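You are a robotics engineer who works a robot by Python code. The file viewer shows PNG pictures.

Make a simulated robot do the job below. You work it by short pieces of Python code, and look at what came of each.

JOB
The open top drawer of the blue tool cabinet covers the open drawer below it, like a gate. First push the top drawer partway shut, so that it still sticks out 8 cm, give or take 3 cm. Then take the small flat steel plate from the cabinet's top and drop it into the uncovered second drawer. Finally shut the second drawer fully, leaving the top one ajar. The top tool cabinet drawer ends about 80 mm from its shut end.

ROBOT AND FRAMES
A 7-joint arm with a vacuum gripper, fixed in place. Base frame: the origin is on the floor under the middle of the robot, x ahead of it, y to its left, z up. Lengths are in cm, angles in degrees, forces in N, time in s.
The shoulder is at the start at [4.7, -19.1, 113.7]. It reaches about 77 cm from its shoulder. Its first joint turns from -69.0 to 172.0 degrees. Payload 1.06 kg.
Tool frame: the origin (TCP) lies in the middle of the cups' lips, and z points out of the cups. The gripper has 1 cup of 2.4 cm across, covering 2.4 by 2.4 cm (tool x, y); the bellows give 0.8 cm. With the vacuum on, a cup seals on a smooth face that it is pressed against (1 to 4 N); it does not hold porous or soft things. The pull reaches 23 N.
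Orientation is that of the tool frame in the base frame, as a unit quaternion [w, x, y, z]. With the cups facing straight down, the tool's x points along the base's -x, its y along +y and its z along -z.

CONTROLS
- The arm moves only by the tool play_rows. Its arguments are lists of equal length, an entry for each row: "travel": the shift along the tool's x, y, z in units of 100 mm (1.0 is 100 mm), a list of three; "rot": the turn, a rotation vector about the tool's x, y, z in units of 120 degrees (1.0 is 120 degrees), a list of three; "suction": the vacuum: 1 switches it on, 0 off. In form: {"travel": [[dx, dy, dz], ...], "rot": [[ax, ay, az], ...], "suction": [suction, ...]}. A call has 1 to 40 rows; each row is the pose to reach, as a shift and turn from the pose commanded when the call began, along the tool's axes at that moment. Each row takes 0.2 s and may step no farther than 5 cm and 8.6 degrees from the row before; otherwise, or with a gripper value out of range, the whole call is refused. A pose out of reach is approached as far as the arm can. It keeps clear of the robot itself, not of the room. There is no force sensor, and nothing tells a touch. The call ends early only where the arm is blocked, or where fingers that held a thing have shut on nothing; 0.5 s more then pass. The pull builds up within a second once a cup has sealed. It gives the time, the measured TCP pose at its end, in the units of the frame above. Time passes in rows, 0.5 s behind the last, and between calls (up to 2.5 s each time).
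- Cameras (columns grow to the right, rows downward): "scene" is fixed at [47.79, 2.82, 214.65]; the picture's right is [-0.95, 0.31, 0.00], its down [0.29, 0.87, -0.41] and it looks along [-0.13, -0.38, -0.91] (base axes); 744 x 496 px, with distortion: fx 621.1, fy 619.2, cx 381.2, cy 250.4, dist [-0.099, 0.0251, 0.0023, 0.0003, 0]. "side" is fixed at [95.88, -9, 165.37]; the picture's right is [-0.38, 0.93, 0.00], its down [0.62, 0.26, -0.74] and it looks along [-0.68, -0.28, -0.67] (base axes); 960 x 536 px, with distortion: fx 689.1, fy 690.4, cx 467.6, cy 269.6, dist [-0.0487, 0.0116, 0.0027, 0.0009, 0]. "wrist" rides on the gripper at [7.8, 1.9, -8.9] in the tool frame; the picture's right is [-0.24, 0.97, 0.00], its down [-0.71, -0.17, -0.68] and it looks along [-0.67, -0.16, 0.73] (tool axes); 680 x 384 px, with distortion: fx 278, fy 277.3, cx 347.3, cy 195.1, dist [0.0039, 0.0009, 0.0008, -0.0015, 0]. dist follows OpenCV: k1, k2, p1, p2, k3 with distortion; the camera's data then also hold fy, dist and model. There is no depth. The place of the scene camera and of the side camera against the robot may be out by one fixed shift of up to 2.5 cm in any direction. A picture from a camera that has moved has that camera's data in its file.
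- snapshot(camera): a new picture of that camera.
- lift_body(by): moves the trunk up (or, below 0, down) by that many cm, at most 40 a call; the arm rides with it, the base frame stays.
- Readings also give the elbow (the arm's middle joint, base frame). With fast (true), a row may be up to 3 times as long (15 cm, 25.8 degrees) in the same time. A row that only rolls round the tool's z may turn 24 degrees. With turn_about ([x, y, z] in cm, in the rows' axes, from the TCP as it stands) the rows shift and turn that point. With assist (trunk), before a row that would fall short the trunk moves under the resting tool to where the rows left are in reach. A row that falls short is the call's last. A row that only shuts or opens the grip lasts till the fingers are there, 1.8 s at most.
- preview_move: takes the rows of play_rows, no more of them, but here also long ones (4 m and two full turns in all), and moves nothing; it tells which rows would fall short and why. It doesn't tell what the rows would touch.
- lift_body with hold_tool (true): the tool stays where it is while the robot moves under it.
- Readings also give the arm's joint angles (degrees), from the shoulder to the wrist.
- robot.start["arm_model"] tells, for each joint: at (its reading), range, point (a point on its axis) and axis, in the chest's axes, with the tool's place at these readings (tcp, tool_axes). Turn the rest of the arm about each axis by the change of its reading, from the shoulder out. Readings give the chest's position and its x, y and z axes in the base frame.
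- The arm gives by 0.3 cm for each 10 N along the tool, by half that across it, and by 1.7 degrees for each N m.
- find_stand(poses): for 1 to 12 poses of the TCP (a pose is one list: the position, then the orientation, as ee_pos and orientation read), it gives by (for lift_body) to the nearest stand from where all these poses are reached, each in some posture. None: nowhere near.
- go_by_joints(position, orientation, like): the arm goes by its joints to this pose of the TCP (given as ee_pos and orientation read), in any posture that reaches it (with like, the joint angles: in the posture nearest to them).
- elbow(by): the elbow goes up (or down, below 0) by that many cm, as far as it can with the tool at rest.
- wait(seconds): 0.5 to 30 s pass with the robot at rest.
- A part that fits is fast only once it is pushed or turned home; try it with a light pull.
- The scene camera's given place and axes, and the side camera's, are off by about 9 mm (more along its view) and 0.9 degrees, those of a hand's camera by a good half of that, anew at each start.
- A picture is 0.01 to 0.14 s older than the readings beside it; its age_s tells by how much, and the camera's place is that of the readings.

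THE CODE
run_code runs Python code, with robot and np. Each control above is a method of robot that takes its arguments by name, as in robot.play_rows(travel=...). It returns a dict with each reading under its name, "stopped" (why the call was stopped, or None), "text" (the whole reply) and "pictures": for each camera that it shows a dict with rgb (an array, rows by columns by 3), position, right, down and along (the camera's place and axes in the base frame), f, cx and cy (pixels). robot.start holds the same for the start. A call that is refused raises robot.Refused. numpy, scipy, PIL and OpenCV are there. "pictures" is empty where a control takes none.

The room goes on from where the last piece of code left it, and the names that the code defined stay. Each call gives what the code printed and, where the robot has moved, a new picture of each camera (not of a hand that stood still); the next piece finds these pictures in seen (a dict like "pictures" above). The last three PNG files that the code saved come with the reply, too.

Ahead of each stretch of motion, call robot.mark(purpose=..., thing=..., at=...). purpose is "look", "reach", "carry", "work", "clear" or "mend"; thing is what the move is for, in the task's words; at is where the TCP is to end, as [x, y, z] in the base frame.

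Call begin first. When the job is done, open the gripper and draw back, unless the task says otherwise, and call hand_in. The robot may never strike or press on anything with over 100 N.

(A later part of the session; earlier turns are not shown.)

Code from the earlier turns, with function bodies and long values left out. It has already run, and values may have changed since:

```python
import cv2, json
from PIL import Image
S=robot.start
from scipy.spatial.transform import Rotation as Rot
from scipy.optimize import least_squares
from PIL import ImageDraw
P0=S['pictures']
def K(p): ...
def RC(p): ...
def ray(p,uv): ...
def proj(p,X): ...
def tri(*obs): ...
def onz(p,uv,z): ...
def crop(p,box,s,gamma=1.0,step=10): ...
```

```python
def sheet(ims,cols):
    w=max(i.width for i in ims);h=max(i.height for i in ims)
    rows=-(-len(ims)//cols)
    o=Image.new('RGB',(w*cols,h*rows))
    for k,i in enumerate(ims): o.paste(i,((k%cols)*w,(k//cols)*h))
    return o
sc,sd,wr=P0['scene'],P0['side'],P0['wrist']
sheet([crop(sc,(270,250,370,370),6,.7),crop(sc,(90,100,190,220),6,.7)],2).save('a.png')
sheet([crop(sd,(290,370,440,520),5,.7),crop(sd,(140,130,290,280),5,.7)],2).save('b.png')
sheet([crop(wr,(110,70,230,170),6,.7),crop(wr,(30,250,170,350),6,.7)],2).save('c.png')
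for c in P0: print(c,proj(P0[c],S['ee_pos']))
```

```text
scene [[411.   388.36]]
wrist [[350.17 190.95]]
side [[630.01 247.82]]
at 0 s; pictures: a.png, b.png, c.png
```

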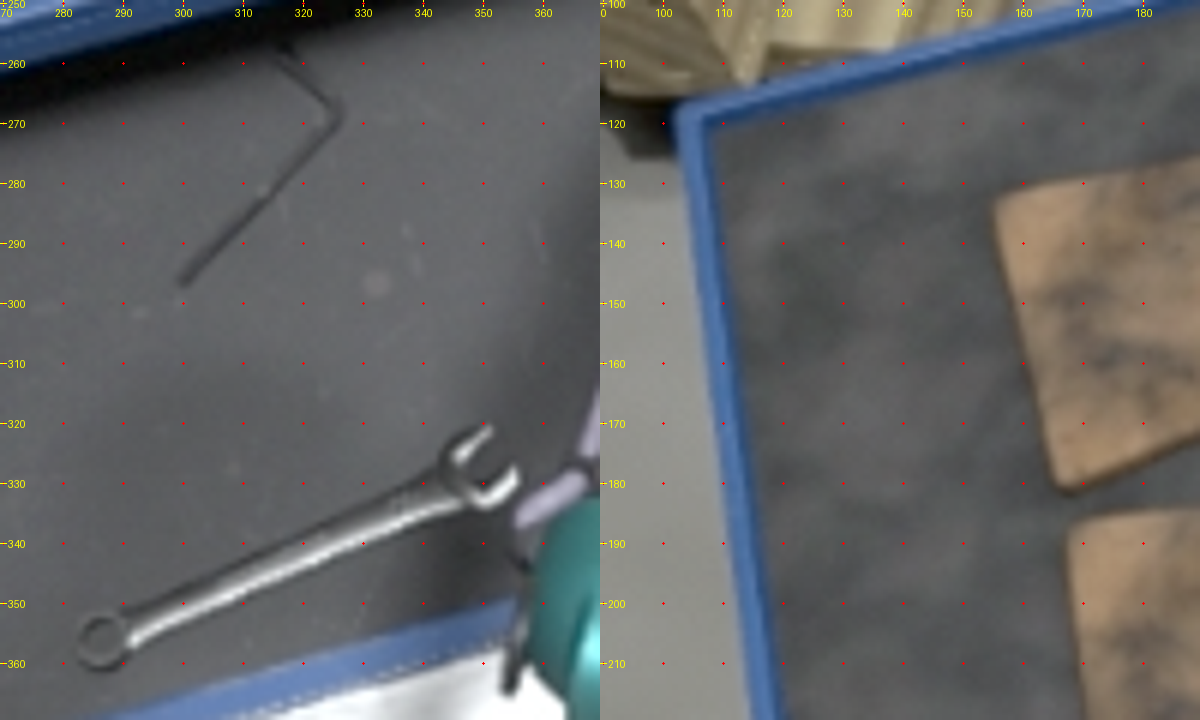

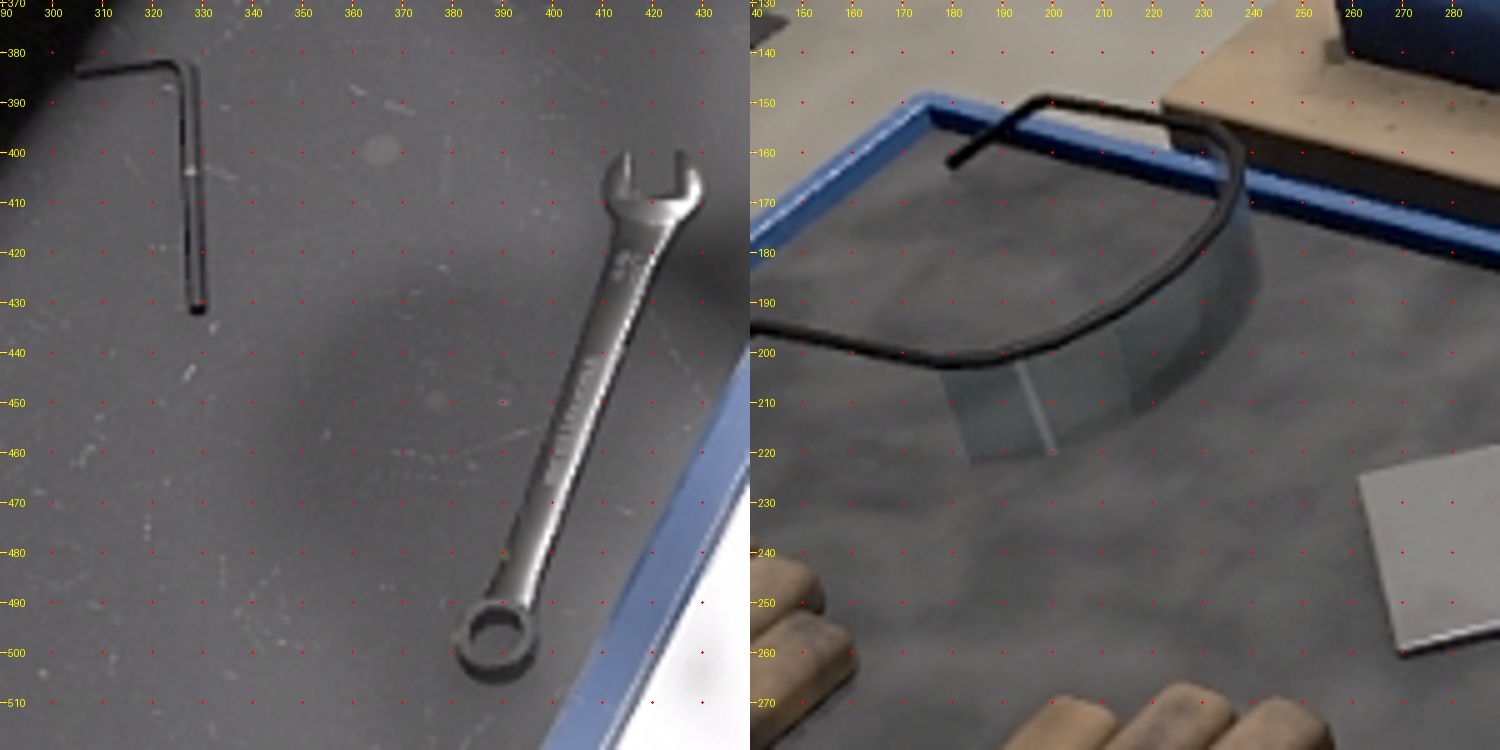

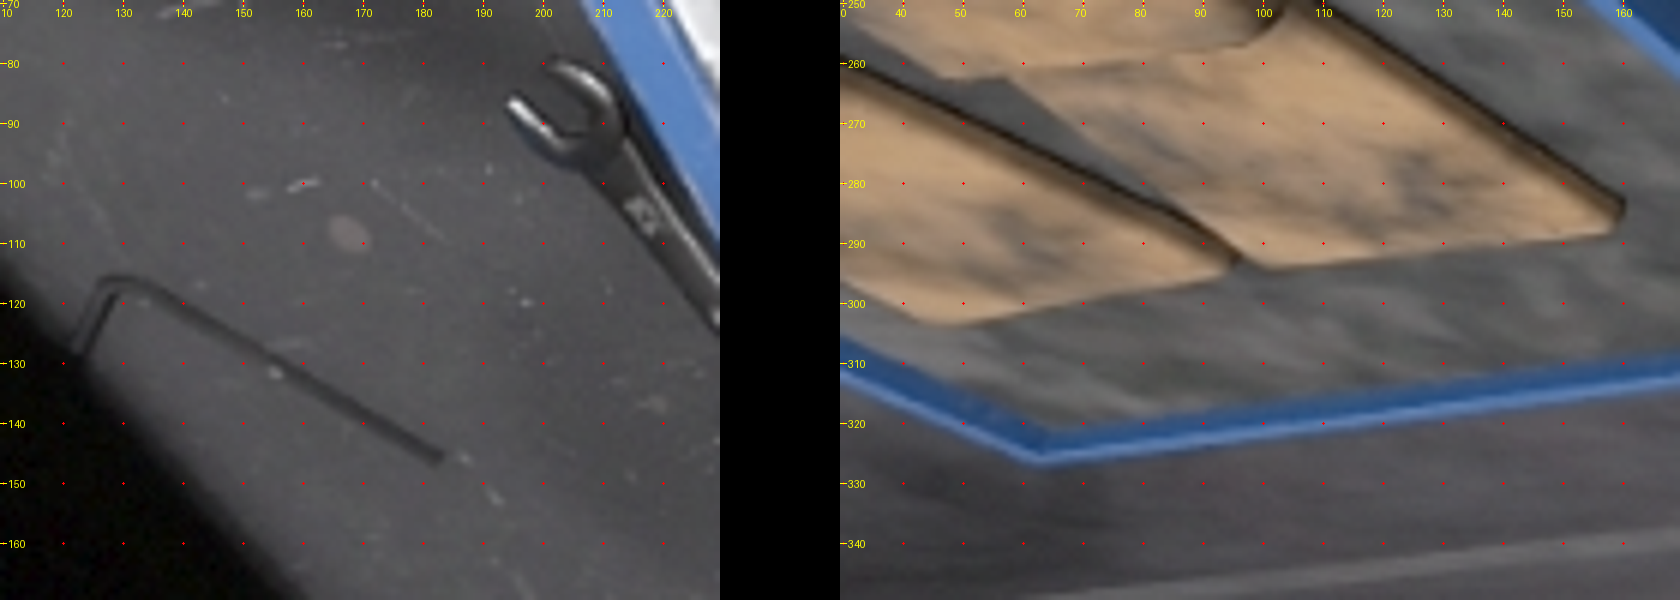

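```python
def Rq(q): return Rot.from_quat([q[1],q[2],q[3],q[0]]).as_matrix()
def qR(R):
    q=Rot.from_matrix(R).as_quat(); return [float(q[3]),float(q[0]),float(q[1]),float(q[2])]
# views: name -> (cam type, picture, tool rotation)
V={'sc':('scene',sc,None),'sd':('side',sd,None),'w0':('wrist',wr,Rq(S['orientation']))}
OB={
'pl1':{'sc':(361.7,154.2),'sd':(261,224.7)},
'pl2':{'sc':(384.5,165.6),'sd':(297.3,216.2)},
'pl3':{'sc':(363.8,195.7),'sd':(307.8,249.7)},
'pl4':{'sc':(340.6,184),'sd':(269,259.4)},
'cBN':{'sc':(379.3,49.3),'sd':(174.8,147.5)},
'cFN':{'sd':(396.3,203.3)},
'cFF':{'sc':(125,292.5),'w0':(224.3,306.7)},
'cBF':{'sc':(102,117),'w0':(62,327.5)},
'd1bN':{'sc':(466.5,316),'sd':(526.3,268.3)},
'd1fN':{'sc':(468.8,321.8),'sd':(535.3,270.3)},
'd1bF':{'sc':(161,405.5),'w0':(313.5,259)},
'd1fF':{'sc':(162,412.3)},
'h1bN':{'sc':(457.6,326.5),'sd':(531.5,281.7)},
'h1fN':{'sc':(463.4,341.8),'sd':(551,287.5)},
'h1bF':{'sc':(174.5,409.5)},
'h1fF':{'sc':(177.8,426)},
'd2fN':{'sc':(464.3,347.3),'sd':(541.3,329.3)},
'd2fF':{'sc':(183,431)},
'h2bN':{'sc':(454.2,351.7),'sd':(537.7,340.3)},
'h2fN':{'sc':(459.2,365.7),'sd':(556.7,346.8)},
'h2bF':{'sc':(194.3,429)},
'h2fF':{'sc':(197.5,444)},
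'spot':{'sc':(332.2,296.8),'sd':(365.7,399.6),'w0':(167.6,108.4)},
'akend':{'sc':(299.5,297),'sd':(329,431.3),'w0':(183,146)},
'akb':{'sc':(326,268),'sd':(326.3,383),'w0':(128,116.7)},
'ring':{'sc':(286.3,356.6),'sd':(388.6,496.5)},
'sp1':{'sc':(351.3,321),'sd':(414.7,399.5),'w0':(194.5,86)},
'sp2':{'sd':(425.7,399.5),'w0':(202,80)},
'bench':{'sc':(420.7,59),'sd':(221.7,149.7)},
'cup0':{'sd':(630,249),},
}
KN={'cup0':np.array(S['ee_pos'])}
CUPW=(340.8,183.5)
def corr(v,x):
    t,p,Rt=V[v]
    i={'scene':0,'side':6,'wrist':12}[t]
    dp,dr=x[i:i+3],np.radians(x[i+3:i+6])
    if Rt is not None: dp=Rt@dp; dr=Rt@dr
    else: dp=dp+x[18:21]
    Q=Rot.from_rotvec(dr).as_matrix()
    q={k:p[k] for k in p}; q['position']=p['position']+dp
    for k in('right','down','along'): q[k]=Q@p[k]
    return q
for n,o in OB.items():
    if len(o)>1: print(n,*tri(*[(V[v][1],uv) for v,uv in o.items()]))
SAMEZ=[['pl1','pl2','pl3','pl4'],['cBN','cFN','cFF','cBF'],['d1bN','d1fN','d1bF','d1fF'],['h1bN','h1fN','h1bF','h1fF'],['h2bN','h2fN','h2bF','h2fF'],['d2fN','d2fF']]
SAMEV=[['cBN','cBF'],['cFN','cFF'],['d1bN','d1bF'],['d1fN','d1fF','h1bN','h1bF'],['h1fN','h1fF'],['d2fN','d2fF','h2bN','h2bF'],['h2fN','h2fF']]
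SAMEU=[['cBN','cFN'],['cFF','cBF'],['d1bN','d1fN','d2fN'],['d1bF','d1fF','d2fF'],['h1bN','h1fN','h2bN','h2fN'],['h1bF','h1fF','h2bF','h2fF']]
def solve(verbose=True):
    names=[n for n in OB if n not in KN]
    X0=[]
    for n in names:
        o=OB[n]
        X0.append(tri(*[(V[v][1],uv) for v,uv in o.items()])[0] if len(o)>1 else onz(V[list(o)[0]][1],list(o.values())[0],90))
    def unpack(x):
        P={n:x[22+3*i:25+3*i] for i,n in enumerate(names)}; P.update(KN); return P
    def res(x):
        P=unpack(x); C={v:corr(v,x) for v in V}; r=[]
        for v in V:
            ns=[n for n in OB if v in OB[n]]
            if ns: r+=list(((proj(C[v],[P[n] for n in ns])-np.array([OB[n][v] for n in ns]))/.6).ravel())
        r+=list((proj(C['w0'],S['ee_pos'])[0]-CUPW)/2)
        for i in (0,6): r+=list(x[i:i+3]/.8)+list(x[i+3:i+6]/.6)
        r+=list(x[12:15]/.35)+list(x[15:18]/.4)+list(x[18:21]/1.2)
        a=np.radians(x[21]);u=np.array([np.cos(a),np.sin(a),0]);w=np.array([-np.sin(a),np.cos(a),0])
        for G,ax in((SAMEZ,np.array([0,0,1.])),(SAMEV,w),(SAMEU,u)):
            for g in G:
                z=np.array([P[n]@ax for n in g]); r+=list((z-z.mean())/.06)
        return np.array(r)
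    s=least_squares(res,np.r_[np.zeros(22),np.ravel(X0)],loss='soft_l1',f_scale=1.5)
    x=s.x;P=unpack(x)
    sg=np.sqrt(np.diag(np.linalg.pinv(s.jac.T@s.jac)))
    a=np.radians(x[21]);U=np.array([[np.cos(a),np.sin(a),0],[-np.sin(a),np.cos(a),0],[0,0,1]])
    if verbose:
        print('cost',s.cost,len(s.fun)-len(x));print(x[:22]);print(sg[:22])
        for i,n in enumerate(names): print(n,P[n],'cab',U@P[n],'sig',sg[22+3*i:25+3*i],[ (v,(proj(corr(v,x),P[n])[0]-OB[n][v]).round(1).tolist()) for v in OB[n]])
    return x,P,U
xc,PT,U=solve()
```

```text
pl1 [ 28.26 -71.98  95.96] [0.79, 0.79]
pl2 [ 24.35 -67.48  96.14] [0.87, 0.87]
pl3 [ 31.05 -61.36  96.33] [0.75, 0.75]
pl4 [ 35.   -65.86  96.1 ] [0.72, 0.72]
cBN [  14.94 -100.47   95.93] [1.03, 1.03]
cFF [ 84.15 -54.7   96.64] [0.38, 0.38]
cBF [ 83.22 -99.9   97.18] [0.12, 0.12]
d1bN [ 18.94 -29.81  93.07] [0.9, 0.9]
d1fN [ 18.97 -28.4   93.2 ] [0.83, 0.83]
d1bF [ 83.73 -32.95  87.3 ] [1.13, 1.13]
h1bN [ 21.47 -28.2   93.04] [0.81, 0.81]
h1fN [ 21.47 -24.97  92.93] [0.93, 0.93]
d2fN [ 19.09 -26.39  80.71] [0.9, 0.9]
h2bN [ 21.55 -26.19  80.61] [0.91, 0.91]
h2fN [ 21.58 -22.93  80.44] [0.91, 0.91]
spot [ 43.38 -46.49  81.71] [0.81, 0.49, 0.41]
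akend [ 50.46 -48.65  81.83] [0.75, 0.47, 0.37]
akb [ 42.92 -53.57  82.03] [0.75, 0.43, 0.49]
ring [ 56.97 -35.59  83.15] [0.53, 0.53]
sp1 [ 40.95 -39.5   82.24] [0.84, 0.51, 0.4]
sp2 [ 40.23 -38.47  82.01] [0.13, 0.13]
bench [   3.69 -100.22   88.78] [1.12, 1.12]
cost 59.45194327369396 84
[-0.21 -0.61 -0.36 -0.11  0.16  0.81 -0.1   0.27  0.15 -0.11 -0.19 -0.41  0.32  0.43 -1.06 -0.2   0.15  0.12 -0.77 -0.67 -0.46 -0.49]
[0.65 0.66 0.72 0.28 0.21 0.34 0.66 0.61 0.59 0.24 0.39 0.37 0.27 0.13 0.34 0.23 0.32 0.33 0.74 0.68 0.97 0.34]
pl1 [ 28.03 -72.09  96.59] cab [ 28.65 -71.84  96.59] sig [0.45 0.87 0.5 ] [('sc', [-0.1, 0.1]), ('sd', [0.0, -0.1])]
pl2 [ 24.06 -67.78  96.59] cab [ 24.64 -67.57  96.59] sig [0.45 0.81 0.5 ] [('sc', [-0.1, -0.2]), ('sd', [0.1, 0.1])]
pl3 [ 30.59 -61.79  96.59] cab [ 31.12 -61.53  96.59] sig [0.4  0.72 0.5 ] [('sc', [0.1, -0.1]), ('sd', [-0.0, 0.1])]
pl4 [ 34.62 -66.11  96.59] cab [ 35.19 -65.8   96.59] sig [0.4  0.78 0.5 ] [('sc', [-0.1, 0.0]), ('sd', [0.0, -0.1])]
cBN [ 15.55 -99.45  97.45] cab [ 16.41 -99.31  97.45] sig [0.65 1.35 0.6 ] [('sc', [-0.7, 0.1]), ('sd', [0.1, -0.4])]
cFN [ 15.97 -53.92  97.44] cab [ 16.43 -53.78  97.44] sig [0.53 0.66 0.59] [('sd', [-0.1, -0.5])]
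cFF [ 83.36 -54.52  97.47] cab [ 83.83 -53.8   97.47] sig [0.76 0.69 0.59] [('sc', [-0.3, 0.2]), ('w0', [0.1, -0.4])]
cBF [  82.99 -100.04   97.47] cab [ 83.85 -99.32  97.47] sig [0.86 1.36 0.6 ] [('sc', [-0.0, 0.3]), ('w0', [-0.2, -0.5])]
d1bN [ 18.13 -30.71  92.69] cab [ 18.4  -30.55  92.69] sig [0.42 0.34 0.58] [('sc', [0.1, 0.0]), ('sd', [-0.2, 0.0])]
d1fN [ 18.14 -29.22  92.71] cab [ 18.39 -29.06  92.71] sig [0.42 0.32 0.58] [('sc', [0.3, 0.8]), ('sd', [-0.1, 0.4])]
d1bF [ 81.25 -31.27  92.65] cab [ 81.52 -30.57  92.65] sig [0.69 0.42 0.59] [('sc', [0.3, -0.7]), ('w0', [5.7, 10.4])]
d1fF [ 81.29 -29.74  92.69] cab [ 81.54 -29.04  92.69] sig [0.69 0.4  0.59] [('sc', [0.4, 0.1])]
h1bN [ 20.56 -29.18  92.48] cab [ 20.81 -29.    92.48] sig [0.4  0.32 0.57] [('sc', [0.3, 0.1]), ('sd', [-0.9, 0.1])]
h1fN [ 20.59 -25.88  92.48] cab [ 20.82 -25.7   92.48] sig [0.4  0.28 0.57] [('sc', [-0.0, -0.2]), ('sd', [0.2, 0.0])]
h1bF [ 78.91 -29.7   92.48] cab [ 79.16 -29.02  92.48] sig [0.66 0.39 0.58] [('sc', [0.1, -0.2])]
h1fF [ 78.92 -26.37  92.48] cab [ 79.15 -25.69  92.48] sig [0.66 0.36 0.58] [('sc', [-0.1, -0.1])]
d2fN [ 18.18 -27.27  80.18] cab [ 18.41 -27.11  80.18] sig [0.42 0.34 0.79] [('sc', [0.3, 0.4]), ('sd', [0.3, -0.1])]
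d2fF [ 81.29 -27.78  80.18] cab [ 81.52 -27.08  80.18] sig [0.69 0.41 0.8 ] [('sc', [-0.0, 0.2])]
h2bN [ 20.56 -27.23  79.84] cab [ 20.8  -27.05  79.84] sig [0.4  0.33 0.78] [('sc', [0.1, -0.2]), ('sd', [-0.4, 0.4])]
h2fN [ 20.62 -23.89  79.82] cab [ 20.82 -23.71  79.82] sig [0.4  0.3  0.78] [('sc', [0.1, 0.0]), ('sd', [0.1, -0.1])]
h2bF [ 78.92 -27.73  79.83] cab [ 79.16 -27.05  79.83] sig [0.66 0.4  0.79] [('sc', [-0.0, -0.5])]
h2fF [ 78.94 -24.38  79.83] cab [ 79.15 -23.7   79.83] sig [0.66 0.38 0.79] [('sc', [-0.2, -0.0])]
spot [ 42.88 -46.94  81.83] cab [ 43.29 -46.57  81.83] sig [0.34 0.54 0.68] [('sc', [0.0, -0.1]), ('sd', [0.0, 0.0]), ('w0', [-0.0, 0.0])]
akend [ 49.99 -48.98  82.17] cab [ 50.41 -48.55  82.17] sig [0.37 0.57 0.67] [('sc', [-0.2, -0.1]), ('sd', [0.3, 0.2]), ('w0', [-0.4, 0.1])]
akb [ 42.43 -53.99  82.22] cab [ 42.89 -53.62  82.22] sig [0.36 0.65 0.71] [('sc', [-0.2, 0.0]), ('sd', [-0.5, -1.3]), ('w0', [1.3, -0.5])]
ring [ 56.09 -36.43  82.65] cab [ 56.41 -35.94  82.65] sig [0.42 0.4  0.68] [('sc', [-0.1, -0.3]), ('sd', [0.2, 0.1])]
sp1 [ 40.45 -39.98  82.27] cab [ 40.8  -39.63  82.27] sig [0.31 0.44 0.66] [('sc', [-0.1, 0.3]), ('sd', [0.2, 0.2]), ('w0', [-0.6, 0.1])]
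sp2 [ 39.9  -38.37  82.28] cab [ 40.23 -38.03  82.28] sig [0.31 0.43 0.67] [('sd', [0.7, 0.7]), ('w0', [-1.3, 0.3])]
bench [  4.2  -99.61  90.03] cab [  5.06 -99.57  90.03] sig [0.79 1.5  0.88] [('sc', [-0.0, -0.0]), ('sd', [0.0, 0.0])]
at 0 s; pictures: none, as the robot has not moved
```

```python
del OB['d1bF']['w0']
xc,PT,U=solve(False); print(xc[:22])
for n in ['pl1','pl3','cFN','d1fN','h1fN','d2fN','h2fN','spot']: print(n,PT[n],U@PT[n])
AM=S['arm_model']; LIM=np.array(AM['range'])
def fk(q,st=S):
    R=np.eye(3);t=np.zeros(3);pts=[];axs=[]
    for i in range(7):
        p=np.array(AM['point'][i]);a=np.array(AM['axis'][i]);a=a/np.linalg.norm(a)
        pts.append(R@p+t);axs.append(R@a)
        Ri=Rot.from_rotvec(a*np.radians(q[i]-AM['at'][i])).as_matrix()
        t=R@(p-Ri@p)+t;R=R@Ri
    C=np.array(st['chest axes']).T;c=np.array(st['chest position'])
    return C@(R@np.array(AM['tcp'])+t)+c, C@R@np.array(AM['tool_axes']).T, np.array(pts)@C.T+c, np.array(axs)@C.T
print(fk(S['joint angles']))
def rows(p0,R0,poses,suc):
    tr=[(R0.T@(np.array(p)-p0)/10).tolist() for p,R in poses]
    ro=[(np.degrees(Rot.from_matrix(R0.T@R).as_rotvec())/120).tolist() for p,R in poses]
    if np.isscalar(suc): suc=[suc]*len(poses)
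    return dict(travel=tr,rot=ro,suction=list(suc))
RD=np.diag([-1.,1,-1])
def Rz(a): return Rot.from_euler('z',a,degrees=True).as_matrix()
def Rx(a): return Rot.from_euler('x',a,degrees=True).as_matrix()
def Rpush(tilt,yaw=0,roll=0): return Rz(yaw)@Rx(-(90-tilt))@RD@Rz(roll)
print(Rpush(30))
p0=np.array(S['ee_pos']);R0=Rq(S['orientation'])
r=robot.preview_move(**rows(p0,R0,[((45,-22,87),Rpush(30)),((45,-46,86),Rpush(30))],0))
print(r)
```

```text
[-0.18 -0.44 -0.15 -0.05  0.27  0.81  0.13  0.13  0.13  0.2   0.05 -0.38 -0.24  0.3  -0.33  0.12  0.14  0.08 -0.11 -0.69 -0.05 -0.39]
pl1 [ 28.44 -72.12  96.68] [ 28.93 -71.93  96.68]
pl3 [ 30.99 -61.81  96.69] [ 31.41 -61.59  96.69]
cFN [ 15.9  -54.18  97.17] [ 16.27 -54.07  97.17]
d1fN [ 18.64 -29.04  93.28] [ 18.83 -28.91  93.28]
h1fN [ 21.01 -25.71  92.9 ] [ 21.18 -25.56  92.9 ]
d2fN [ 18.66 -27.04  80.7 ] [ 18.84 -26.91  80.7 ]
h2fN [ 21.03 -23.66  80.27] [ 21.19 -23.52  80.27]
spot [ 43.29 -46.81  81.96] [ 43.61 -46.51  81.96]
(array([ 37.31, -14.06, 117.4 ]), array([[-1.,  0., -0.],
       [ 0.,  1.,  0.],
       [ 0.,  0., -1.]]), array([[  4.7 , -12.4 , 113.75],
       [  4.7 , -19.1 , 113.75],
       [ 10.95, -25.13, 116.27],
       [ 27.06, -37.12, 123.4 ],
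       [ 33.39, -31.93, 127.94],
       [ 37.32, -14.09, 135.69],
       [ 37.32, -14.08, 130.19]]), array([[-0.  , -1.  ,  0.  ],
       [ 0.37, -0.  , -0.93],
       [ 0.69, -0.67,  0.28],
       [-0.49, -0.15,  0.86],
       [ 0.48,  0.78,  0.41],
       [-0.85,  0.52,  0.  ],
       [-0.  ,  0.  , -1.  ]]))
[[-1.    0.    0.  ]
 [ 0.    0.5  -0.87]
 [ 0.   -0.87 -0.5 ]]
{'stopped': None, 'text': 'every row is in reach', 'every row is in reach': '', 'pictures': {}}
at 0 s; pictures: scene, wrist, side
```

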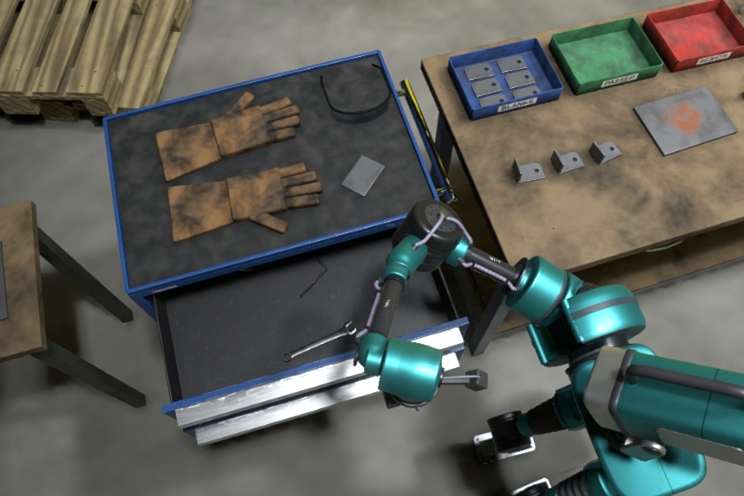

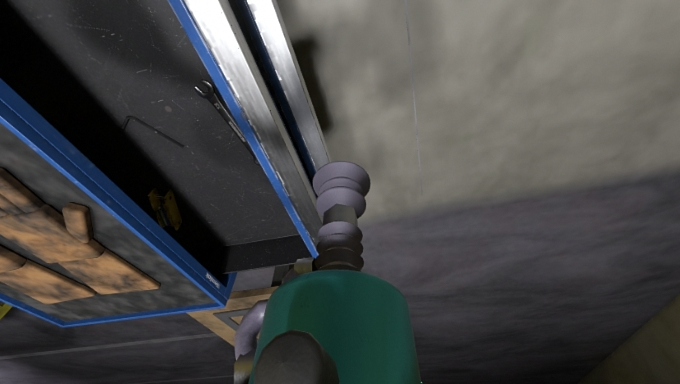

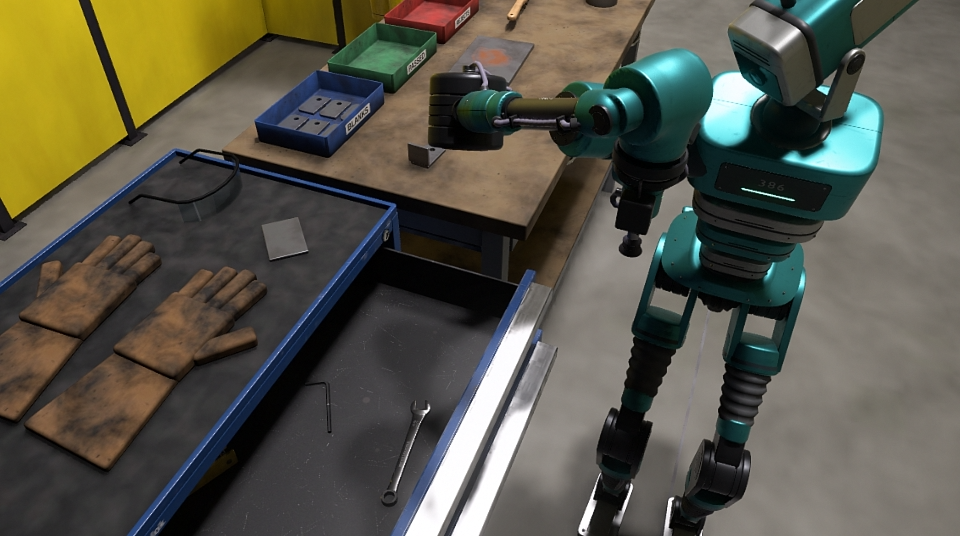

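```python
from scipy.spatial.transform import Slerp
def ikstep(q,p,R,st=S,it=30,cen=0.0):
    q=np.array(q,float)
    for k in range(it):
        t,Rc,pts,ax=fk(q,st)
        e=np.r_[(p-t)/30,Rot.from_matrix(R@Rc.T).as_rotvec()]
        J=np.vstack([np.cross(ax,t-pts).T/30,ax.T])
        w=np.ones(7)
        for _ in range(3):
            Jw=J*w
            dq=w*(Jw.T@np.linalg.solve(Jw@Jw.T+1e-4*np.eye(6),e))
            qn=q+np.degrees(dq); bad=((qn<LIM[:,0])|(qn>LIM[:,1]))&(w>0)
            if not bad.any(): break
            w[bad]=0
        q=np.clip(q+np.clip(np.degrees(dq),-5,5),LIM[:,0],LIM[:,1])
        if np.linalg.norm(e)<1e-4: break
    return q,np.linalg.norm(e)
def sim(q,way,st=S):
    p,R=fk(q,st)[:2]
    for pn,Rn in way:
        pn=np.array(pn,float);sl=Slerp([0,1],Rot.from_matrix([R,Rn]))
        for s in np.linspace(0,1,20)[1:]: q,e=ikstep(q,p+(pn-p)*s,sl(s).as_matrix(),st)
        p,R=pn,Rn;pts=fk(q,st)[2]
        print(pn,'q',q.round(0),'e %.3f'%e,'elb',pts[3].round(0),'wr',pts[5].round(0))
    return q
for X,yaw,tilt in[(42,0,30),(42,15,25),(38,10,30),(48,15,25)]:
    print(X,yaw,tilt)
    Rp=Rpush(tilt,yaw)
    sim(S['joint angles'],[((X,-20,90),Rp),((X,-29,86),Rp),((X,-46,86),Rp),((X,-38,90),Rp),((36,-42,104),Rpush(60)),((29.5,-67,104),RD),((29.5,-67,96.5),RD),((33,-50,104),RD),((38,-35,100),RD),((38,-35,72),RD),((38,-35,86),RD),((X,-18,85),Rpush(60)),((X,-20,75),Rp),((X,-27,73),Rp),((X,-54,73),Rp)])
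```

```text
42 0 30
[ 42. -20.  90.] q [ 117.   18. -123.   85. -106.  115. -115.] e 0.000 elb [ 34. -26. 115.] wr [42. -4. 99.]
[ 42. -29.  86.] q [ 116.   29. -129.   88. -114.  106. -118.] e 0.000 elb [ 32. -32. 114.] wr [ 42. -13.  95.]
[ 42. -46.  86.] q [ 123.   49. -139.   86. -126.   91. -132.] e 0.000 elb [ 26. -41. 116.] wr [ 42. -30.  95.]
[ 42. -38.  90.] q [ 126.   42. -135.   94. -119.  102. -127.] e 0.000 elb [ 28. -38. 118.] wr [ 42. -22.  99.]
[ 36. -42. 104.] q [ 160.   76. -129.  107. -105.  108. -158.] e 0.000 elb [ 12. -48. 120.] wr [ 36. -33. 120.]
[ 29.5 -67.  104. ] q [ 153.   94. -118.   84. -105.  102. -169.] e 0.632 elb [  6. -49. 113.] wr [ 33. -51. 118.]
[ 29.5 -67.   96.5] q [ 153.  102. -118.   90. -109.  100. -169.] e 0.611 elb [  3. -49. 110.] wr [ 31. -51. 115.]
[ 33. -50. 104.] q [  83.   96.  -50.   98.  -89.   99. -169.] e 0.215 elb [  5. -49. 116.] wr [ 32. -45. 121.]
[ 38. -35. 100.] q [  96.   77.  -63.  100.  -91.  102. -158.] e 0.000 elb [ 14. -48. 113.] wr [ 38. -35. 118.]
[ 38. -35.  72.] q [  69.   66.  -78.   82. -104.   61. -162.] e 0.000 elb [ 16. -46. 104.] wr [ 38. -35.  90.]
[ 38. -35.  86.] q [  81.   76.  -72.   98.  -98.   80. -159.] e 0.000 elb [ 14. -48. 110.] wr [ 38. -35. 104.]
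[ 42. -18.  85.] q [  91.   34.  -82.   93. -124.  112. -125.] e 0.000 elb [ 30. -34. 105.] wr [ 42.  -9. 101.]
[ 42. -20.  75.] q [  85.   16. -102.   66. -139.  115. -123.] e 0.000 elb [ 31. -25. 100.] wr [42. -4. 84.]
[ 42. -27.  73.] q [  85.   25. -104.   68. -141.  108. -125.] e 0.000 elb [ 30. -29. 100.] wr [ 42. -11.  82.]
[ 42. -54.  73.] q [  86.   50. -107.   57. -146.   76. -142.] e 0.000 elb [ 24. -40. 104.] wr [ 42. -38.  82.]
42 15 25
[ 42. -20.  90.] q [ 118.   17. -125.   95. -116.  115. -117.] e 0.000 elb [ 34. -26. 115.] wr [38. -4. 98.]
[ 42. -29.  86.] q [ 117.   28. -133.   97. -125.  106. -118.] e 0.000 elb [ 32. -31. 114.] wr [ 38. -13.  94.]
[ 42. -46.  86.] q [ 126.   49. -146.   97. -139.   88. -130.] e 0.000 elb [ 26. -41. 117.] wr [ 38. -30.  94.]
[ 42. -38.  90.] q [ 129.   42. -141.  104. -130.  100. -127.] e 0.000 elb [ 28. -38. 119.] wr [ 38. -22.  98.]
[ 36. -42. 104.] q [ 164.   75. -135.  107. -104.  106. -158.] e 0.000 elb [ 12. -48. 120.] wr [ 36. -33. 120.]
[ 29.5 -67.  104. ] q [ 169.   95. -127.   85. -106.  108. -169.] e 0.636 elb [  6. -49. 112.] wr [ 33. -51. 120.]
[ 29.5 -67.   96.5] q [ 169.   96. -141.   84. -108.   95. -169.] e 0.610 elb [  6. -49. 112.] wr [ 34. -51. 113.]
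[ 33. -50. 104.] q [  93.   94.  -57.   97.  -89.  103. -169.] e 0.226 elb [  5. -49. 115.] wr [ 32. -45. 122.]
[ 38. -35. 100.] q [  96.   77.  -63.  100.  -91.  102. -158.] e 0.000 elb [ 14. -48. 113.] wr [ 38. -35. 118.]
[ 38. -35.  72.] q [  70.   66.  -79.   82. -104.   61. -162.] e 0.000 elb [ 16. -46. 104.] wr [ 38. -35.  90.]
[ 38. -35.  86.] q [  82.   76.  -72.   98.  -98.   80. -159.] e 0.000 elb [ 14. -48. 110.] wr [ 38. -35. 104.]
[ 42. -18.  85.] q [  91.   34.  -82.   93. -124.  112. -125.] e 0.000 elb [ 30. -34. 105.] wr [ 42.  -9. 101.]
[ 42. -20.  75.] q [  86.   17. -108.   75. -147.  115. -126.] e 0.000 elb [ 31. -25. 100.] wr [38. -4. 83.]
[ 42. -27.  73.] q [  86.   25. -111.   77. -149.  108. -126.] e 0.000 elb [ 30. -30. 101.] wr [ 38. -11.  81.]
[ 42. -54.  73.] q [  89.   53. -117.   68. -157.   73. -136.] e 0.000 elb [ 23. -42. 105.] wr [ 38. -38.  81.]
38 10 30
[ 38. -20.  90.] q [ 118.   20. -124.  101. -109.  115. -109.] e 0.000 elb [ 34. -27. 116.] wr [35. -4. 99.]
[ 38. -29.  86.] q [ 118.   32. -132.  104. -119.  106. -112.] e 0.000 elb [ 32. -33. 115.] wr [ 35. -13.  95.]
[ 38. -46.  86.] q [ 129.   55. -147.  103. -136.   90. -129.] e 0.000 elb [ 23. -43. 117.] wr [ 35. -30.  95.]
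[ 38. -38.  90.] q [ 131.   47. -140.  111. -126.  101. -124.] e 0.000 elb [ 26. -40. 119.] wr [ 35. -22.  99.]
[ 36. -42. 104.] q [ 164.   75. -134.  107. -104.  106. -158.] e 0.000 elb [ 12. -48. 120.] wr [ 36. -33. 120.]
[ 29.5 -67.  104. ] q [ 168.   95. -127.   85. -105.  108. -169.] e 0.636 elb [  6. -49. 112.] wr [ 33. -51. 120.]
[ 29.5 -67.   96.5] q [ 168.   97. -140.   85. -109.   95. -169.] e 0.610 elb [  6. -49. 111.] wr [ 33. -51. 112.]
[ 33. -50. 104.] q [  91.   92.  -56.   96.  -91.  106. -169.] e 0.214 elb [  6. -49. 115.] wr [ 33. -44. 121.]
[ 38. -35. 100.] q [  96.   77.  -63.  100.  -91.  102. -158.] e 0.000 elb [ 14. -48. 113.] wr [ 38. -35. 118.]
[ 38. -35.  72.] q [  70.   66.  -79.   82. -104.   61. -162.] e 0.000 elb [ 16. -46. 104.] wr [ 38. -35.  90.]
[ 38. -35.  86.] q [  82.   76.  -72.   98.  -98.   80. -159.] e 0.000 elb [ 14. -48. 110.] wr [ 38. -35. 104.]
[ 38. -18.  85.] q [  89.   37.  -82.  102. -123.  115. -119.] e 0.000 elb [ 29. -35. 104.] wr [ 38.  -9. 101.]
[ 38. -20.  75.] q [  88.   19. -111.   82. -137.  115. -116.] e 0.000 elb [ 31. -27. 101.] wr [35. -4. 84.]
[ 38. -27.  73.] q [  88.   28. -114.   84. -141.  108. -117.] e 0.000 elb [ 30. -31. 102.] wr [ 35. -11.  82.]
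[ 38. -54.  73.] q [  93.   57. -122.   75. -151.   74. -133.] e 0.000 elb [ 22. -43. 106.] wr [ 35. -38.  82.]
48 15 25
[ 48. -20.  90.] q [ 114.   16. -119.   81. -124.  113. -131.] e 0.000 elb [ 34. -25. 114.] wr [44. -4. 98.]
[ 48. -29.  86.] q [ 112.   27. -125.   84. -130.  104. -131.] e 0.000 elb [ 33. -31. 113.] wr [ 44. -13.  94.]
[ 48. -46.  86.] q [ 118.   47. -133.   82. -140.   86. -140.] e 0.000 elb [ 27. -40. 114.] wr [ 44. -30.  94.]
[ 48. -38.  90.] q [ 122.   41. -130.   90. -134.   98. -138.] e 0.000 elb [ 29. -37. 116.] wr [ 44. -22.  98.]
[ 36. -42. 104.] q [ 152.   77. -120.  107. -107.  110. -159.] e 0.000 elb [ 12. -48. 119.] wr [ 36. -33. 120.]
[ 29.5 -67.  104. ] q [ 145.   96. -109.   86. -105.  102. -170.] e 0.623 elb [  5. -49. 113.] wr [ 32. -51. 118.]
[ 29.5 -67.   96.5] q [ 145.  102. -109.   91. -107.  100. -170.] e 0.610 elb [  2. -49. 111.] wr [ 30. -51. 116.]
[ 33. -50. 104.] q [  85.   96.  -52.   98.  -89.   99. -170.] e 0.212 elb [  5. -49. 116.] wr [ 32. -45. 121.]
[ 38. -35. 100.] q [  95.   77.  -62.  100.  -91.  102. -158.] e 0.000 elb [ 14. -48. 112.] wr [ 38. -35. 118.]
[ 38. -35.  72.] q [  69.   66.  -78.   82. -104.   62. -162.] e 0.000 elb [ 16. -46. 104.] wr [ 38. -35.  90.]
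[ 38. -35.  86.] q [  81.   76.  -71.   98.  -99.   80. -159.] e 0.000 elb [ 14. -48. 110.] wr [ 38. -35. 104.]
[ 48. -18.  85.] q [  93.   28.  -81.   76. -126.  108. -135.] e 0.000 elb [ 31. -31. 106.] wr [ 48.  -9. 101.]
[ 48. -20.  75.] q [  86.   12. -103.   60. -152.  108. -136.] e 0.000 elb [ 32. -23. 100.] wr [44. -4. 83.]
[ 48. -27.  73.] q [  85.   20. -105.   61. -153.  101. -136.] e 0.000 elb [ 31. -27. 100.] wr [ 44. -11.  81.]
[ 48. -54.  73.] q [  85.   44. -107.   49. -157.   67. -146.] e 0.000 elb [ 25. -38. 102.] wr [ 44. -38.  81.]
at 0 s; pictures: none, as the robot has not moved
```

```python
from scipy.interpolate import PchipInterpolator
CUR=dict(p=np.array(S['ee_pos']),R=Rq(S['orientation']),st=S)
def path(way,vmax=4.0,wmax=7.5,blend=4.0,ramp=2.0,p0=None,R0=None,vend=None):
    """polyline through way (pos,R), corners rounded, eased start and end"""
    p0=CUR['p'] if p0 is None else np.array(p0,float);R0=CUR['R'] if R0 is None else R0
    Ps=np.array([p0]+[w[0] for w in way],float);Rs=Rot.from_matrix([R0]+[w[1] for w in way])
    d=[max(np.linalg.norm(Ps[i+1]-Ps[i])/(way[i][2] if len(way[i])>2 else vmax),np.degrees((Rs[i].inv()*Rs[i+1]).magnitude())/wmax,1e-3) for i in range(len(way))]
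    T=np.r_[0,np.cumsum(d)];sl=Slerp(T,Rs)
    n=int(np.ceil(T[-1]+ramp));out=[]
    for t in np.linspace(-ramp/2,T[-1]+ramp/2,n+1)[1:]:
        ts=np.clip(t+np.linspace(-ramp/2,ramp/2,41),0,T[-1])
        out.append((np.array([np.interp(ts,T,Ps[:,k]).mean() for k in range(3)]),sl(ts).mean().as_matrix()))
    return out
def prev(poses,suc=0):
    if len(poses)>40: poses=[poses[i] for i in np.linspace(0,len(poses)-1,40).round().astype(int)]
    return robot.preview_move(**rows(CUR['p'],CUR['R'],poses,suc))['text']
def play(poses,suc=0):
    r=robot.play_rows(**rows(CUR['p'],CUR['R'],poses,suc))
    CUR['st']=r
    if r['stopped'] is None: CUR['p'],CUR['R']=np.array(poses[-1][0]),poses[-1][1]
    else: CUR['p'],CUR['R']=np.array(r['ee_pos']),Rq(r['orientation'])
    print(r['text']);print('stopped',r['stopped'],'aim',poses[-1][0],'rot err',np.degrees(Rot.from_matrix(Rq(r['orientation'])@poses[-1][1].T).as_rotvec()))
    return r
def onv(p,uv,v):
    o,d=ray(p,uv); return o+d*(v-U[1]@o)/(U[1]@d)
print('lip',onv(corr('sc',xc),(463,344.5),-25.56),onv(corr('sc',xc),(182,428),-25.56),onv(corr('sd',xc),(552,298),-25.56))
for X,yaw,tilt in[(48,0,15),(48,8,18),(46,8,18)]:
    Rp=Rpush(tilt,yaw)
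    w=[((X,-19.5,91),Rp),((X,-22.5,86.8),Rp),((X,-46,86),Rp)]
    sim(S['joint angles'],w)
    ps=path(w);print(len(ps),prev(ps))
```

```text
lip [ 20.74 -25.7   90.27] [ 79.38 -26.1   90.16] [ 19.65 -25.69  89.43]
[ 48.  -19.5  91. ] q [ 117.    2. -136.   62. -105.  115. -127.] e 0.000 elb [ 35. -18. 114.] wr [48. -2. 96.]
[ 48.  -22.5  86.8] q [ 111.    4. -139.   59. -108.  110. -126.] e 0.000 elb [ 35. -19. 112.] wr [48. -5. 92.]
[ 48. -46.  86.] q [ 115.   30. -147.   63. -122.   90. -133.] e 0.000 elb [ 32. -33. 113.] wr [ 48. -28.  91.]
20 every row is in reach
[ 48.  -19.5  91. ] q [ 116.    8. -129.   72. -115.  115. -128.] e 0.000 elb [ 35. -21. 115.] wr [46. -2. 97.]
[ 48.  -22.5  86.8] q [ 112.   10. -131.   69. -118.  110. -126.] e 0.000 elb [ 35. -22. 112.] wr [46. -5. 92.]
[ 48. -46.  86.] q [ 118.   36. -143.   73. -131.   88. -133.] e 0.000 elb [ 30. -36. 114.] wr [ 46. -29.  92.]
19 every row is in reach
[ 46.  -19.5  91. ] q [ 118.    8. -131.   77. -111.  115. -123.] e 0.000 elb [ 35. -21. 116.] wr [44. -2. 97.]
[ 46.  -22.5  86.8] q [ 114.   10. -134.   75. -114.  110. -122.] e 0.000 elb [ 35. -22. 113.] wr [44. -5. 92.]
[ 46. -46.  86.] q [ 120.   37. -147.   79. -130.   89. -129.] e 0.000 elb [ 30. -36. 115.] wr [ 44. -29.  92.]
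19 every row is in reach
at 0 s; pictures: scene, wrist, side
```

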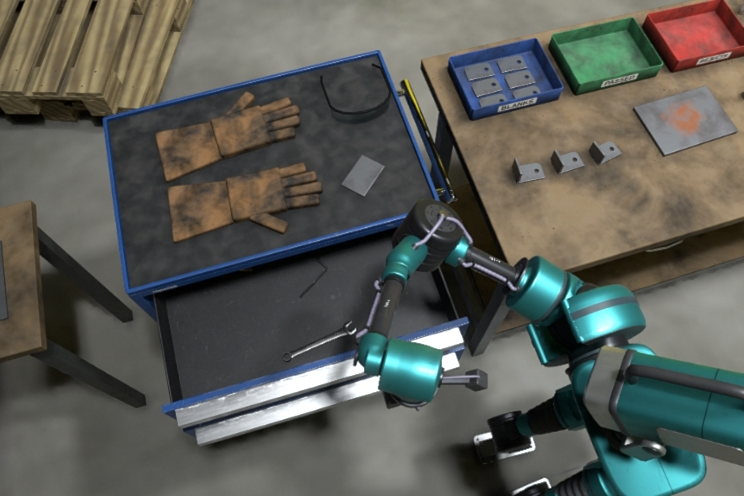

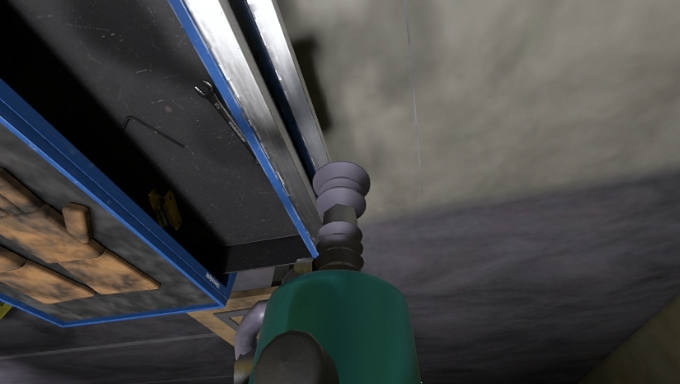

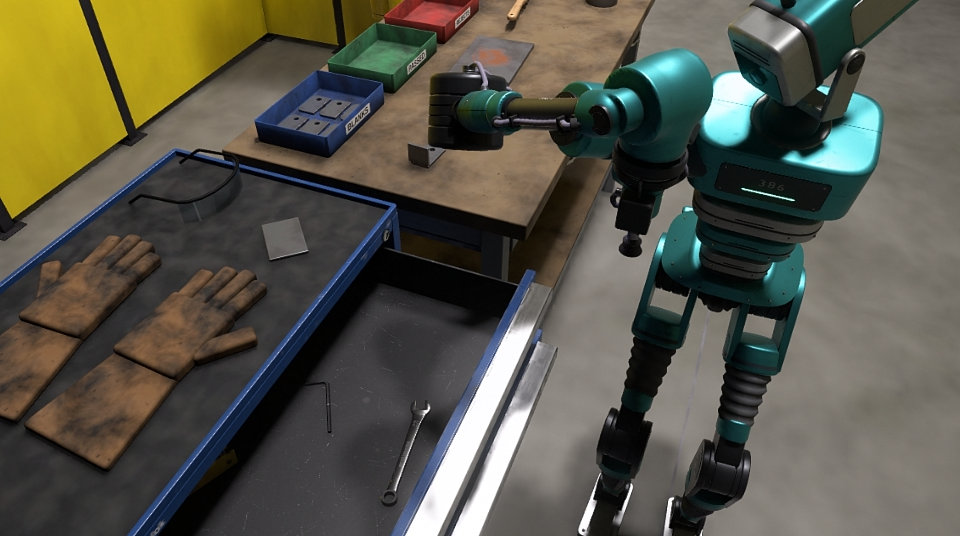

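```python
Rp=Rpush(18,6)
ps=path([((48,-20.5,89),Rp),((48,-22.5,86.3),Rp)],vmax=3.5,wmax=7)
print(len(ps),prev(ps))
robot.mark(purpose='reach',thing='top drawer of the tool cabinet',at=[48,-22.5,86.3])
r1=play(ps)
```

```text
14 every row is in reach
time_s: 3.3
ee_pos: [47.97, -22.62, 86.39]
orientation: [0.028, -0.043, 0.807, -0.589]
joint angles: [114.3, 4.6, -140.9, 65.6, -107.3, 104.8, -124.7]
elbow: [35.01, -19.79, 113.02]
joints allow a turn about the tool's z of: [300.0, -40.0]
trunk travel left (down, up): [-42.6, 6.6]
chest position: [2.83, 0.04, 114.5]
chest axes: [[0.9316, 0.0, -0.3634], [0.0, 1.0, 0.0], [0.3634, 0.0, 0.9316]]
stopped None aim [ 48.  -22.5  86.3] rot err [-0.26  0.29 -0.13]
at 3 s; pictures: scene, wrist, side
```

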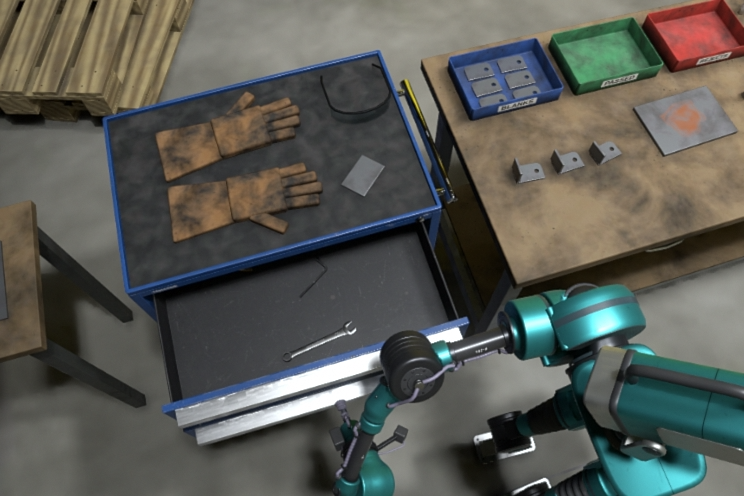

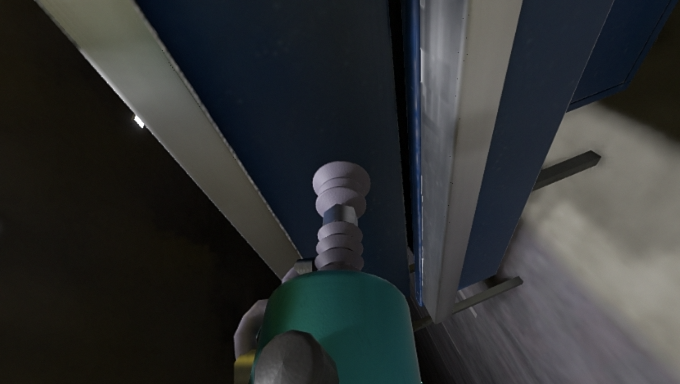

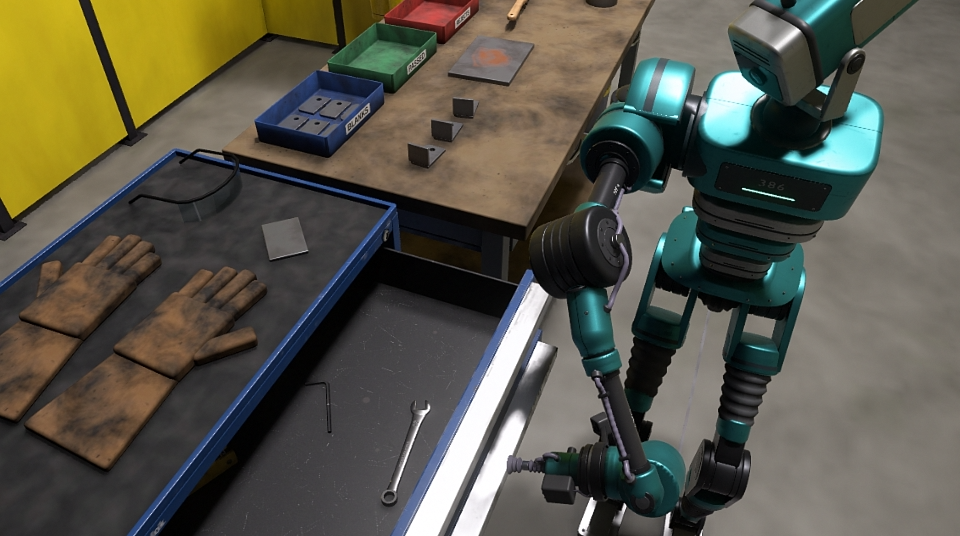

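```python
P1=dict(seen)
V['w1']=('wrist',P1['wrist'],Rq(r1['orientation']))
print(proj(corr('sc',xc),r1['ee_pos']),proj(corr('sd',xc),r1['ee_pos']))
sheet([crop(P1['scene'],(320,385,410,475),7,.7),crop(P1['side'],(495,425,585,515),7,.7)],2).save('a.png')
def overlay(p,c,segs,s=2,g=.6):
    a=(255*(p['rgb']/255.)**g).astype(np.uint8);im=Image.fromarray(a);im=im.resize((im.width*s,im.height*s),Image.BICUBIC);d=ImageDraw.Draw(im)
    for A,B in segs:
        X=np.linspace(A,B,60)@U
        cc=(X-c['position'])@RC(c).T
        X=X[(cc[:,2]>1)&(np.abs(cc[:,0])<1.5*cc[:,2])&(np.abs(cc[:,1])<1*cc[:,2])]
        if len(X)==0: continue
        for u,v in (proj(c,X)+.5)*s: d.ellipse([u-1,v-1,u+1,v+1],fill='red')
    return im
def L(v,z,u0=18.8,u1=81.9): return ((u0,v,z),(u1,v,z))
overlay(P1['wrist'],corr('w1',xc),[L(-25.56,92.9,21.2,79.5),L(-25.56,90.3,21.2,79.5),L(-28.9,81),L(-26.9,80.7),L(-23.5,80.3,21.2,79.5),L(-23.5,77.7,21.2,79.5),L(-26.9,68.3)]).save('b.png')
crop(P1['scene'],(400,180,480,250),10,.6).save('c.png')
```

```text
[[340.84 402.02]] [[509.77 462.72]]
at 3 s; pictures: a.png, b.png, c.png
```

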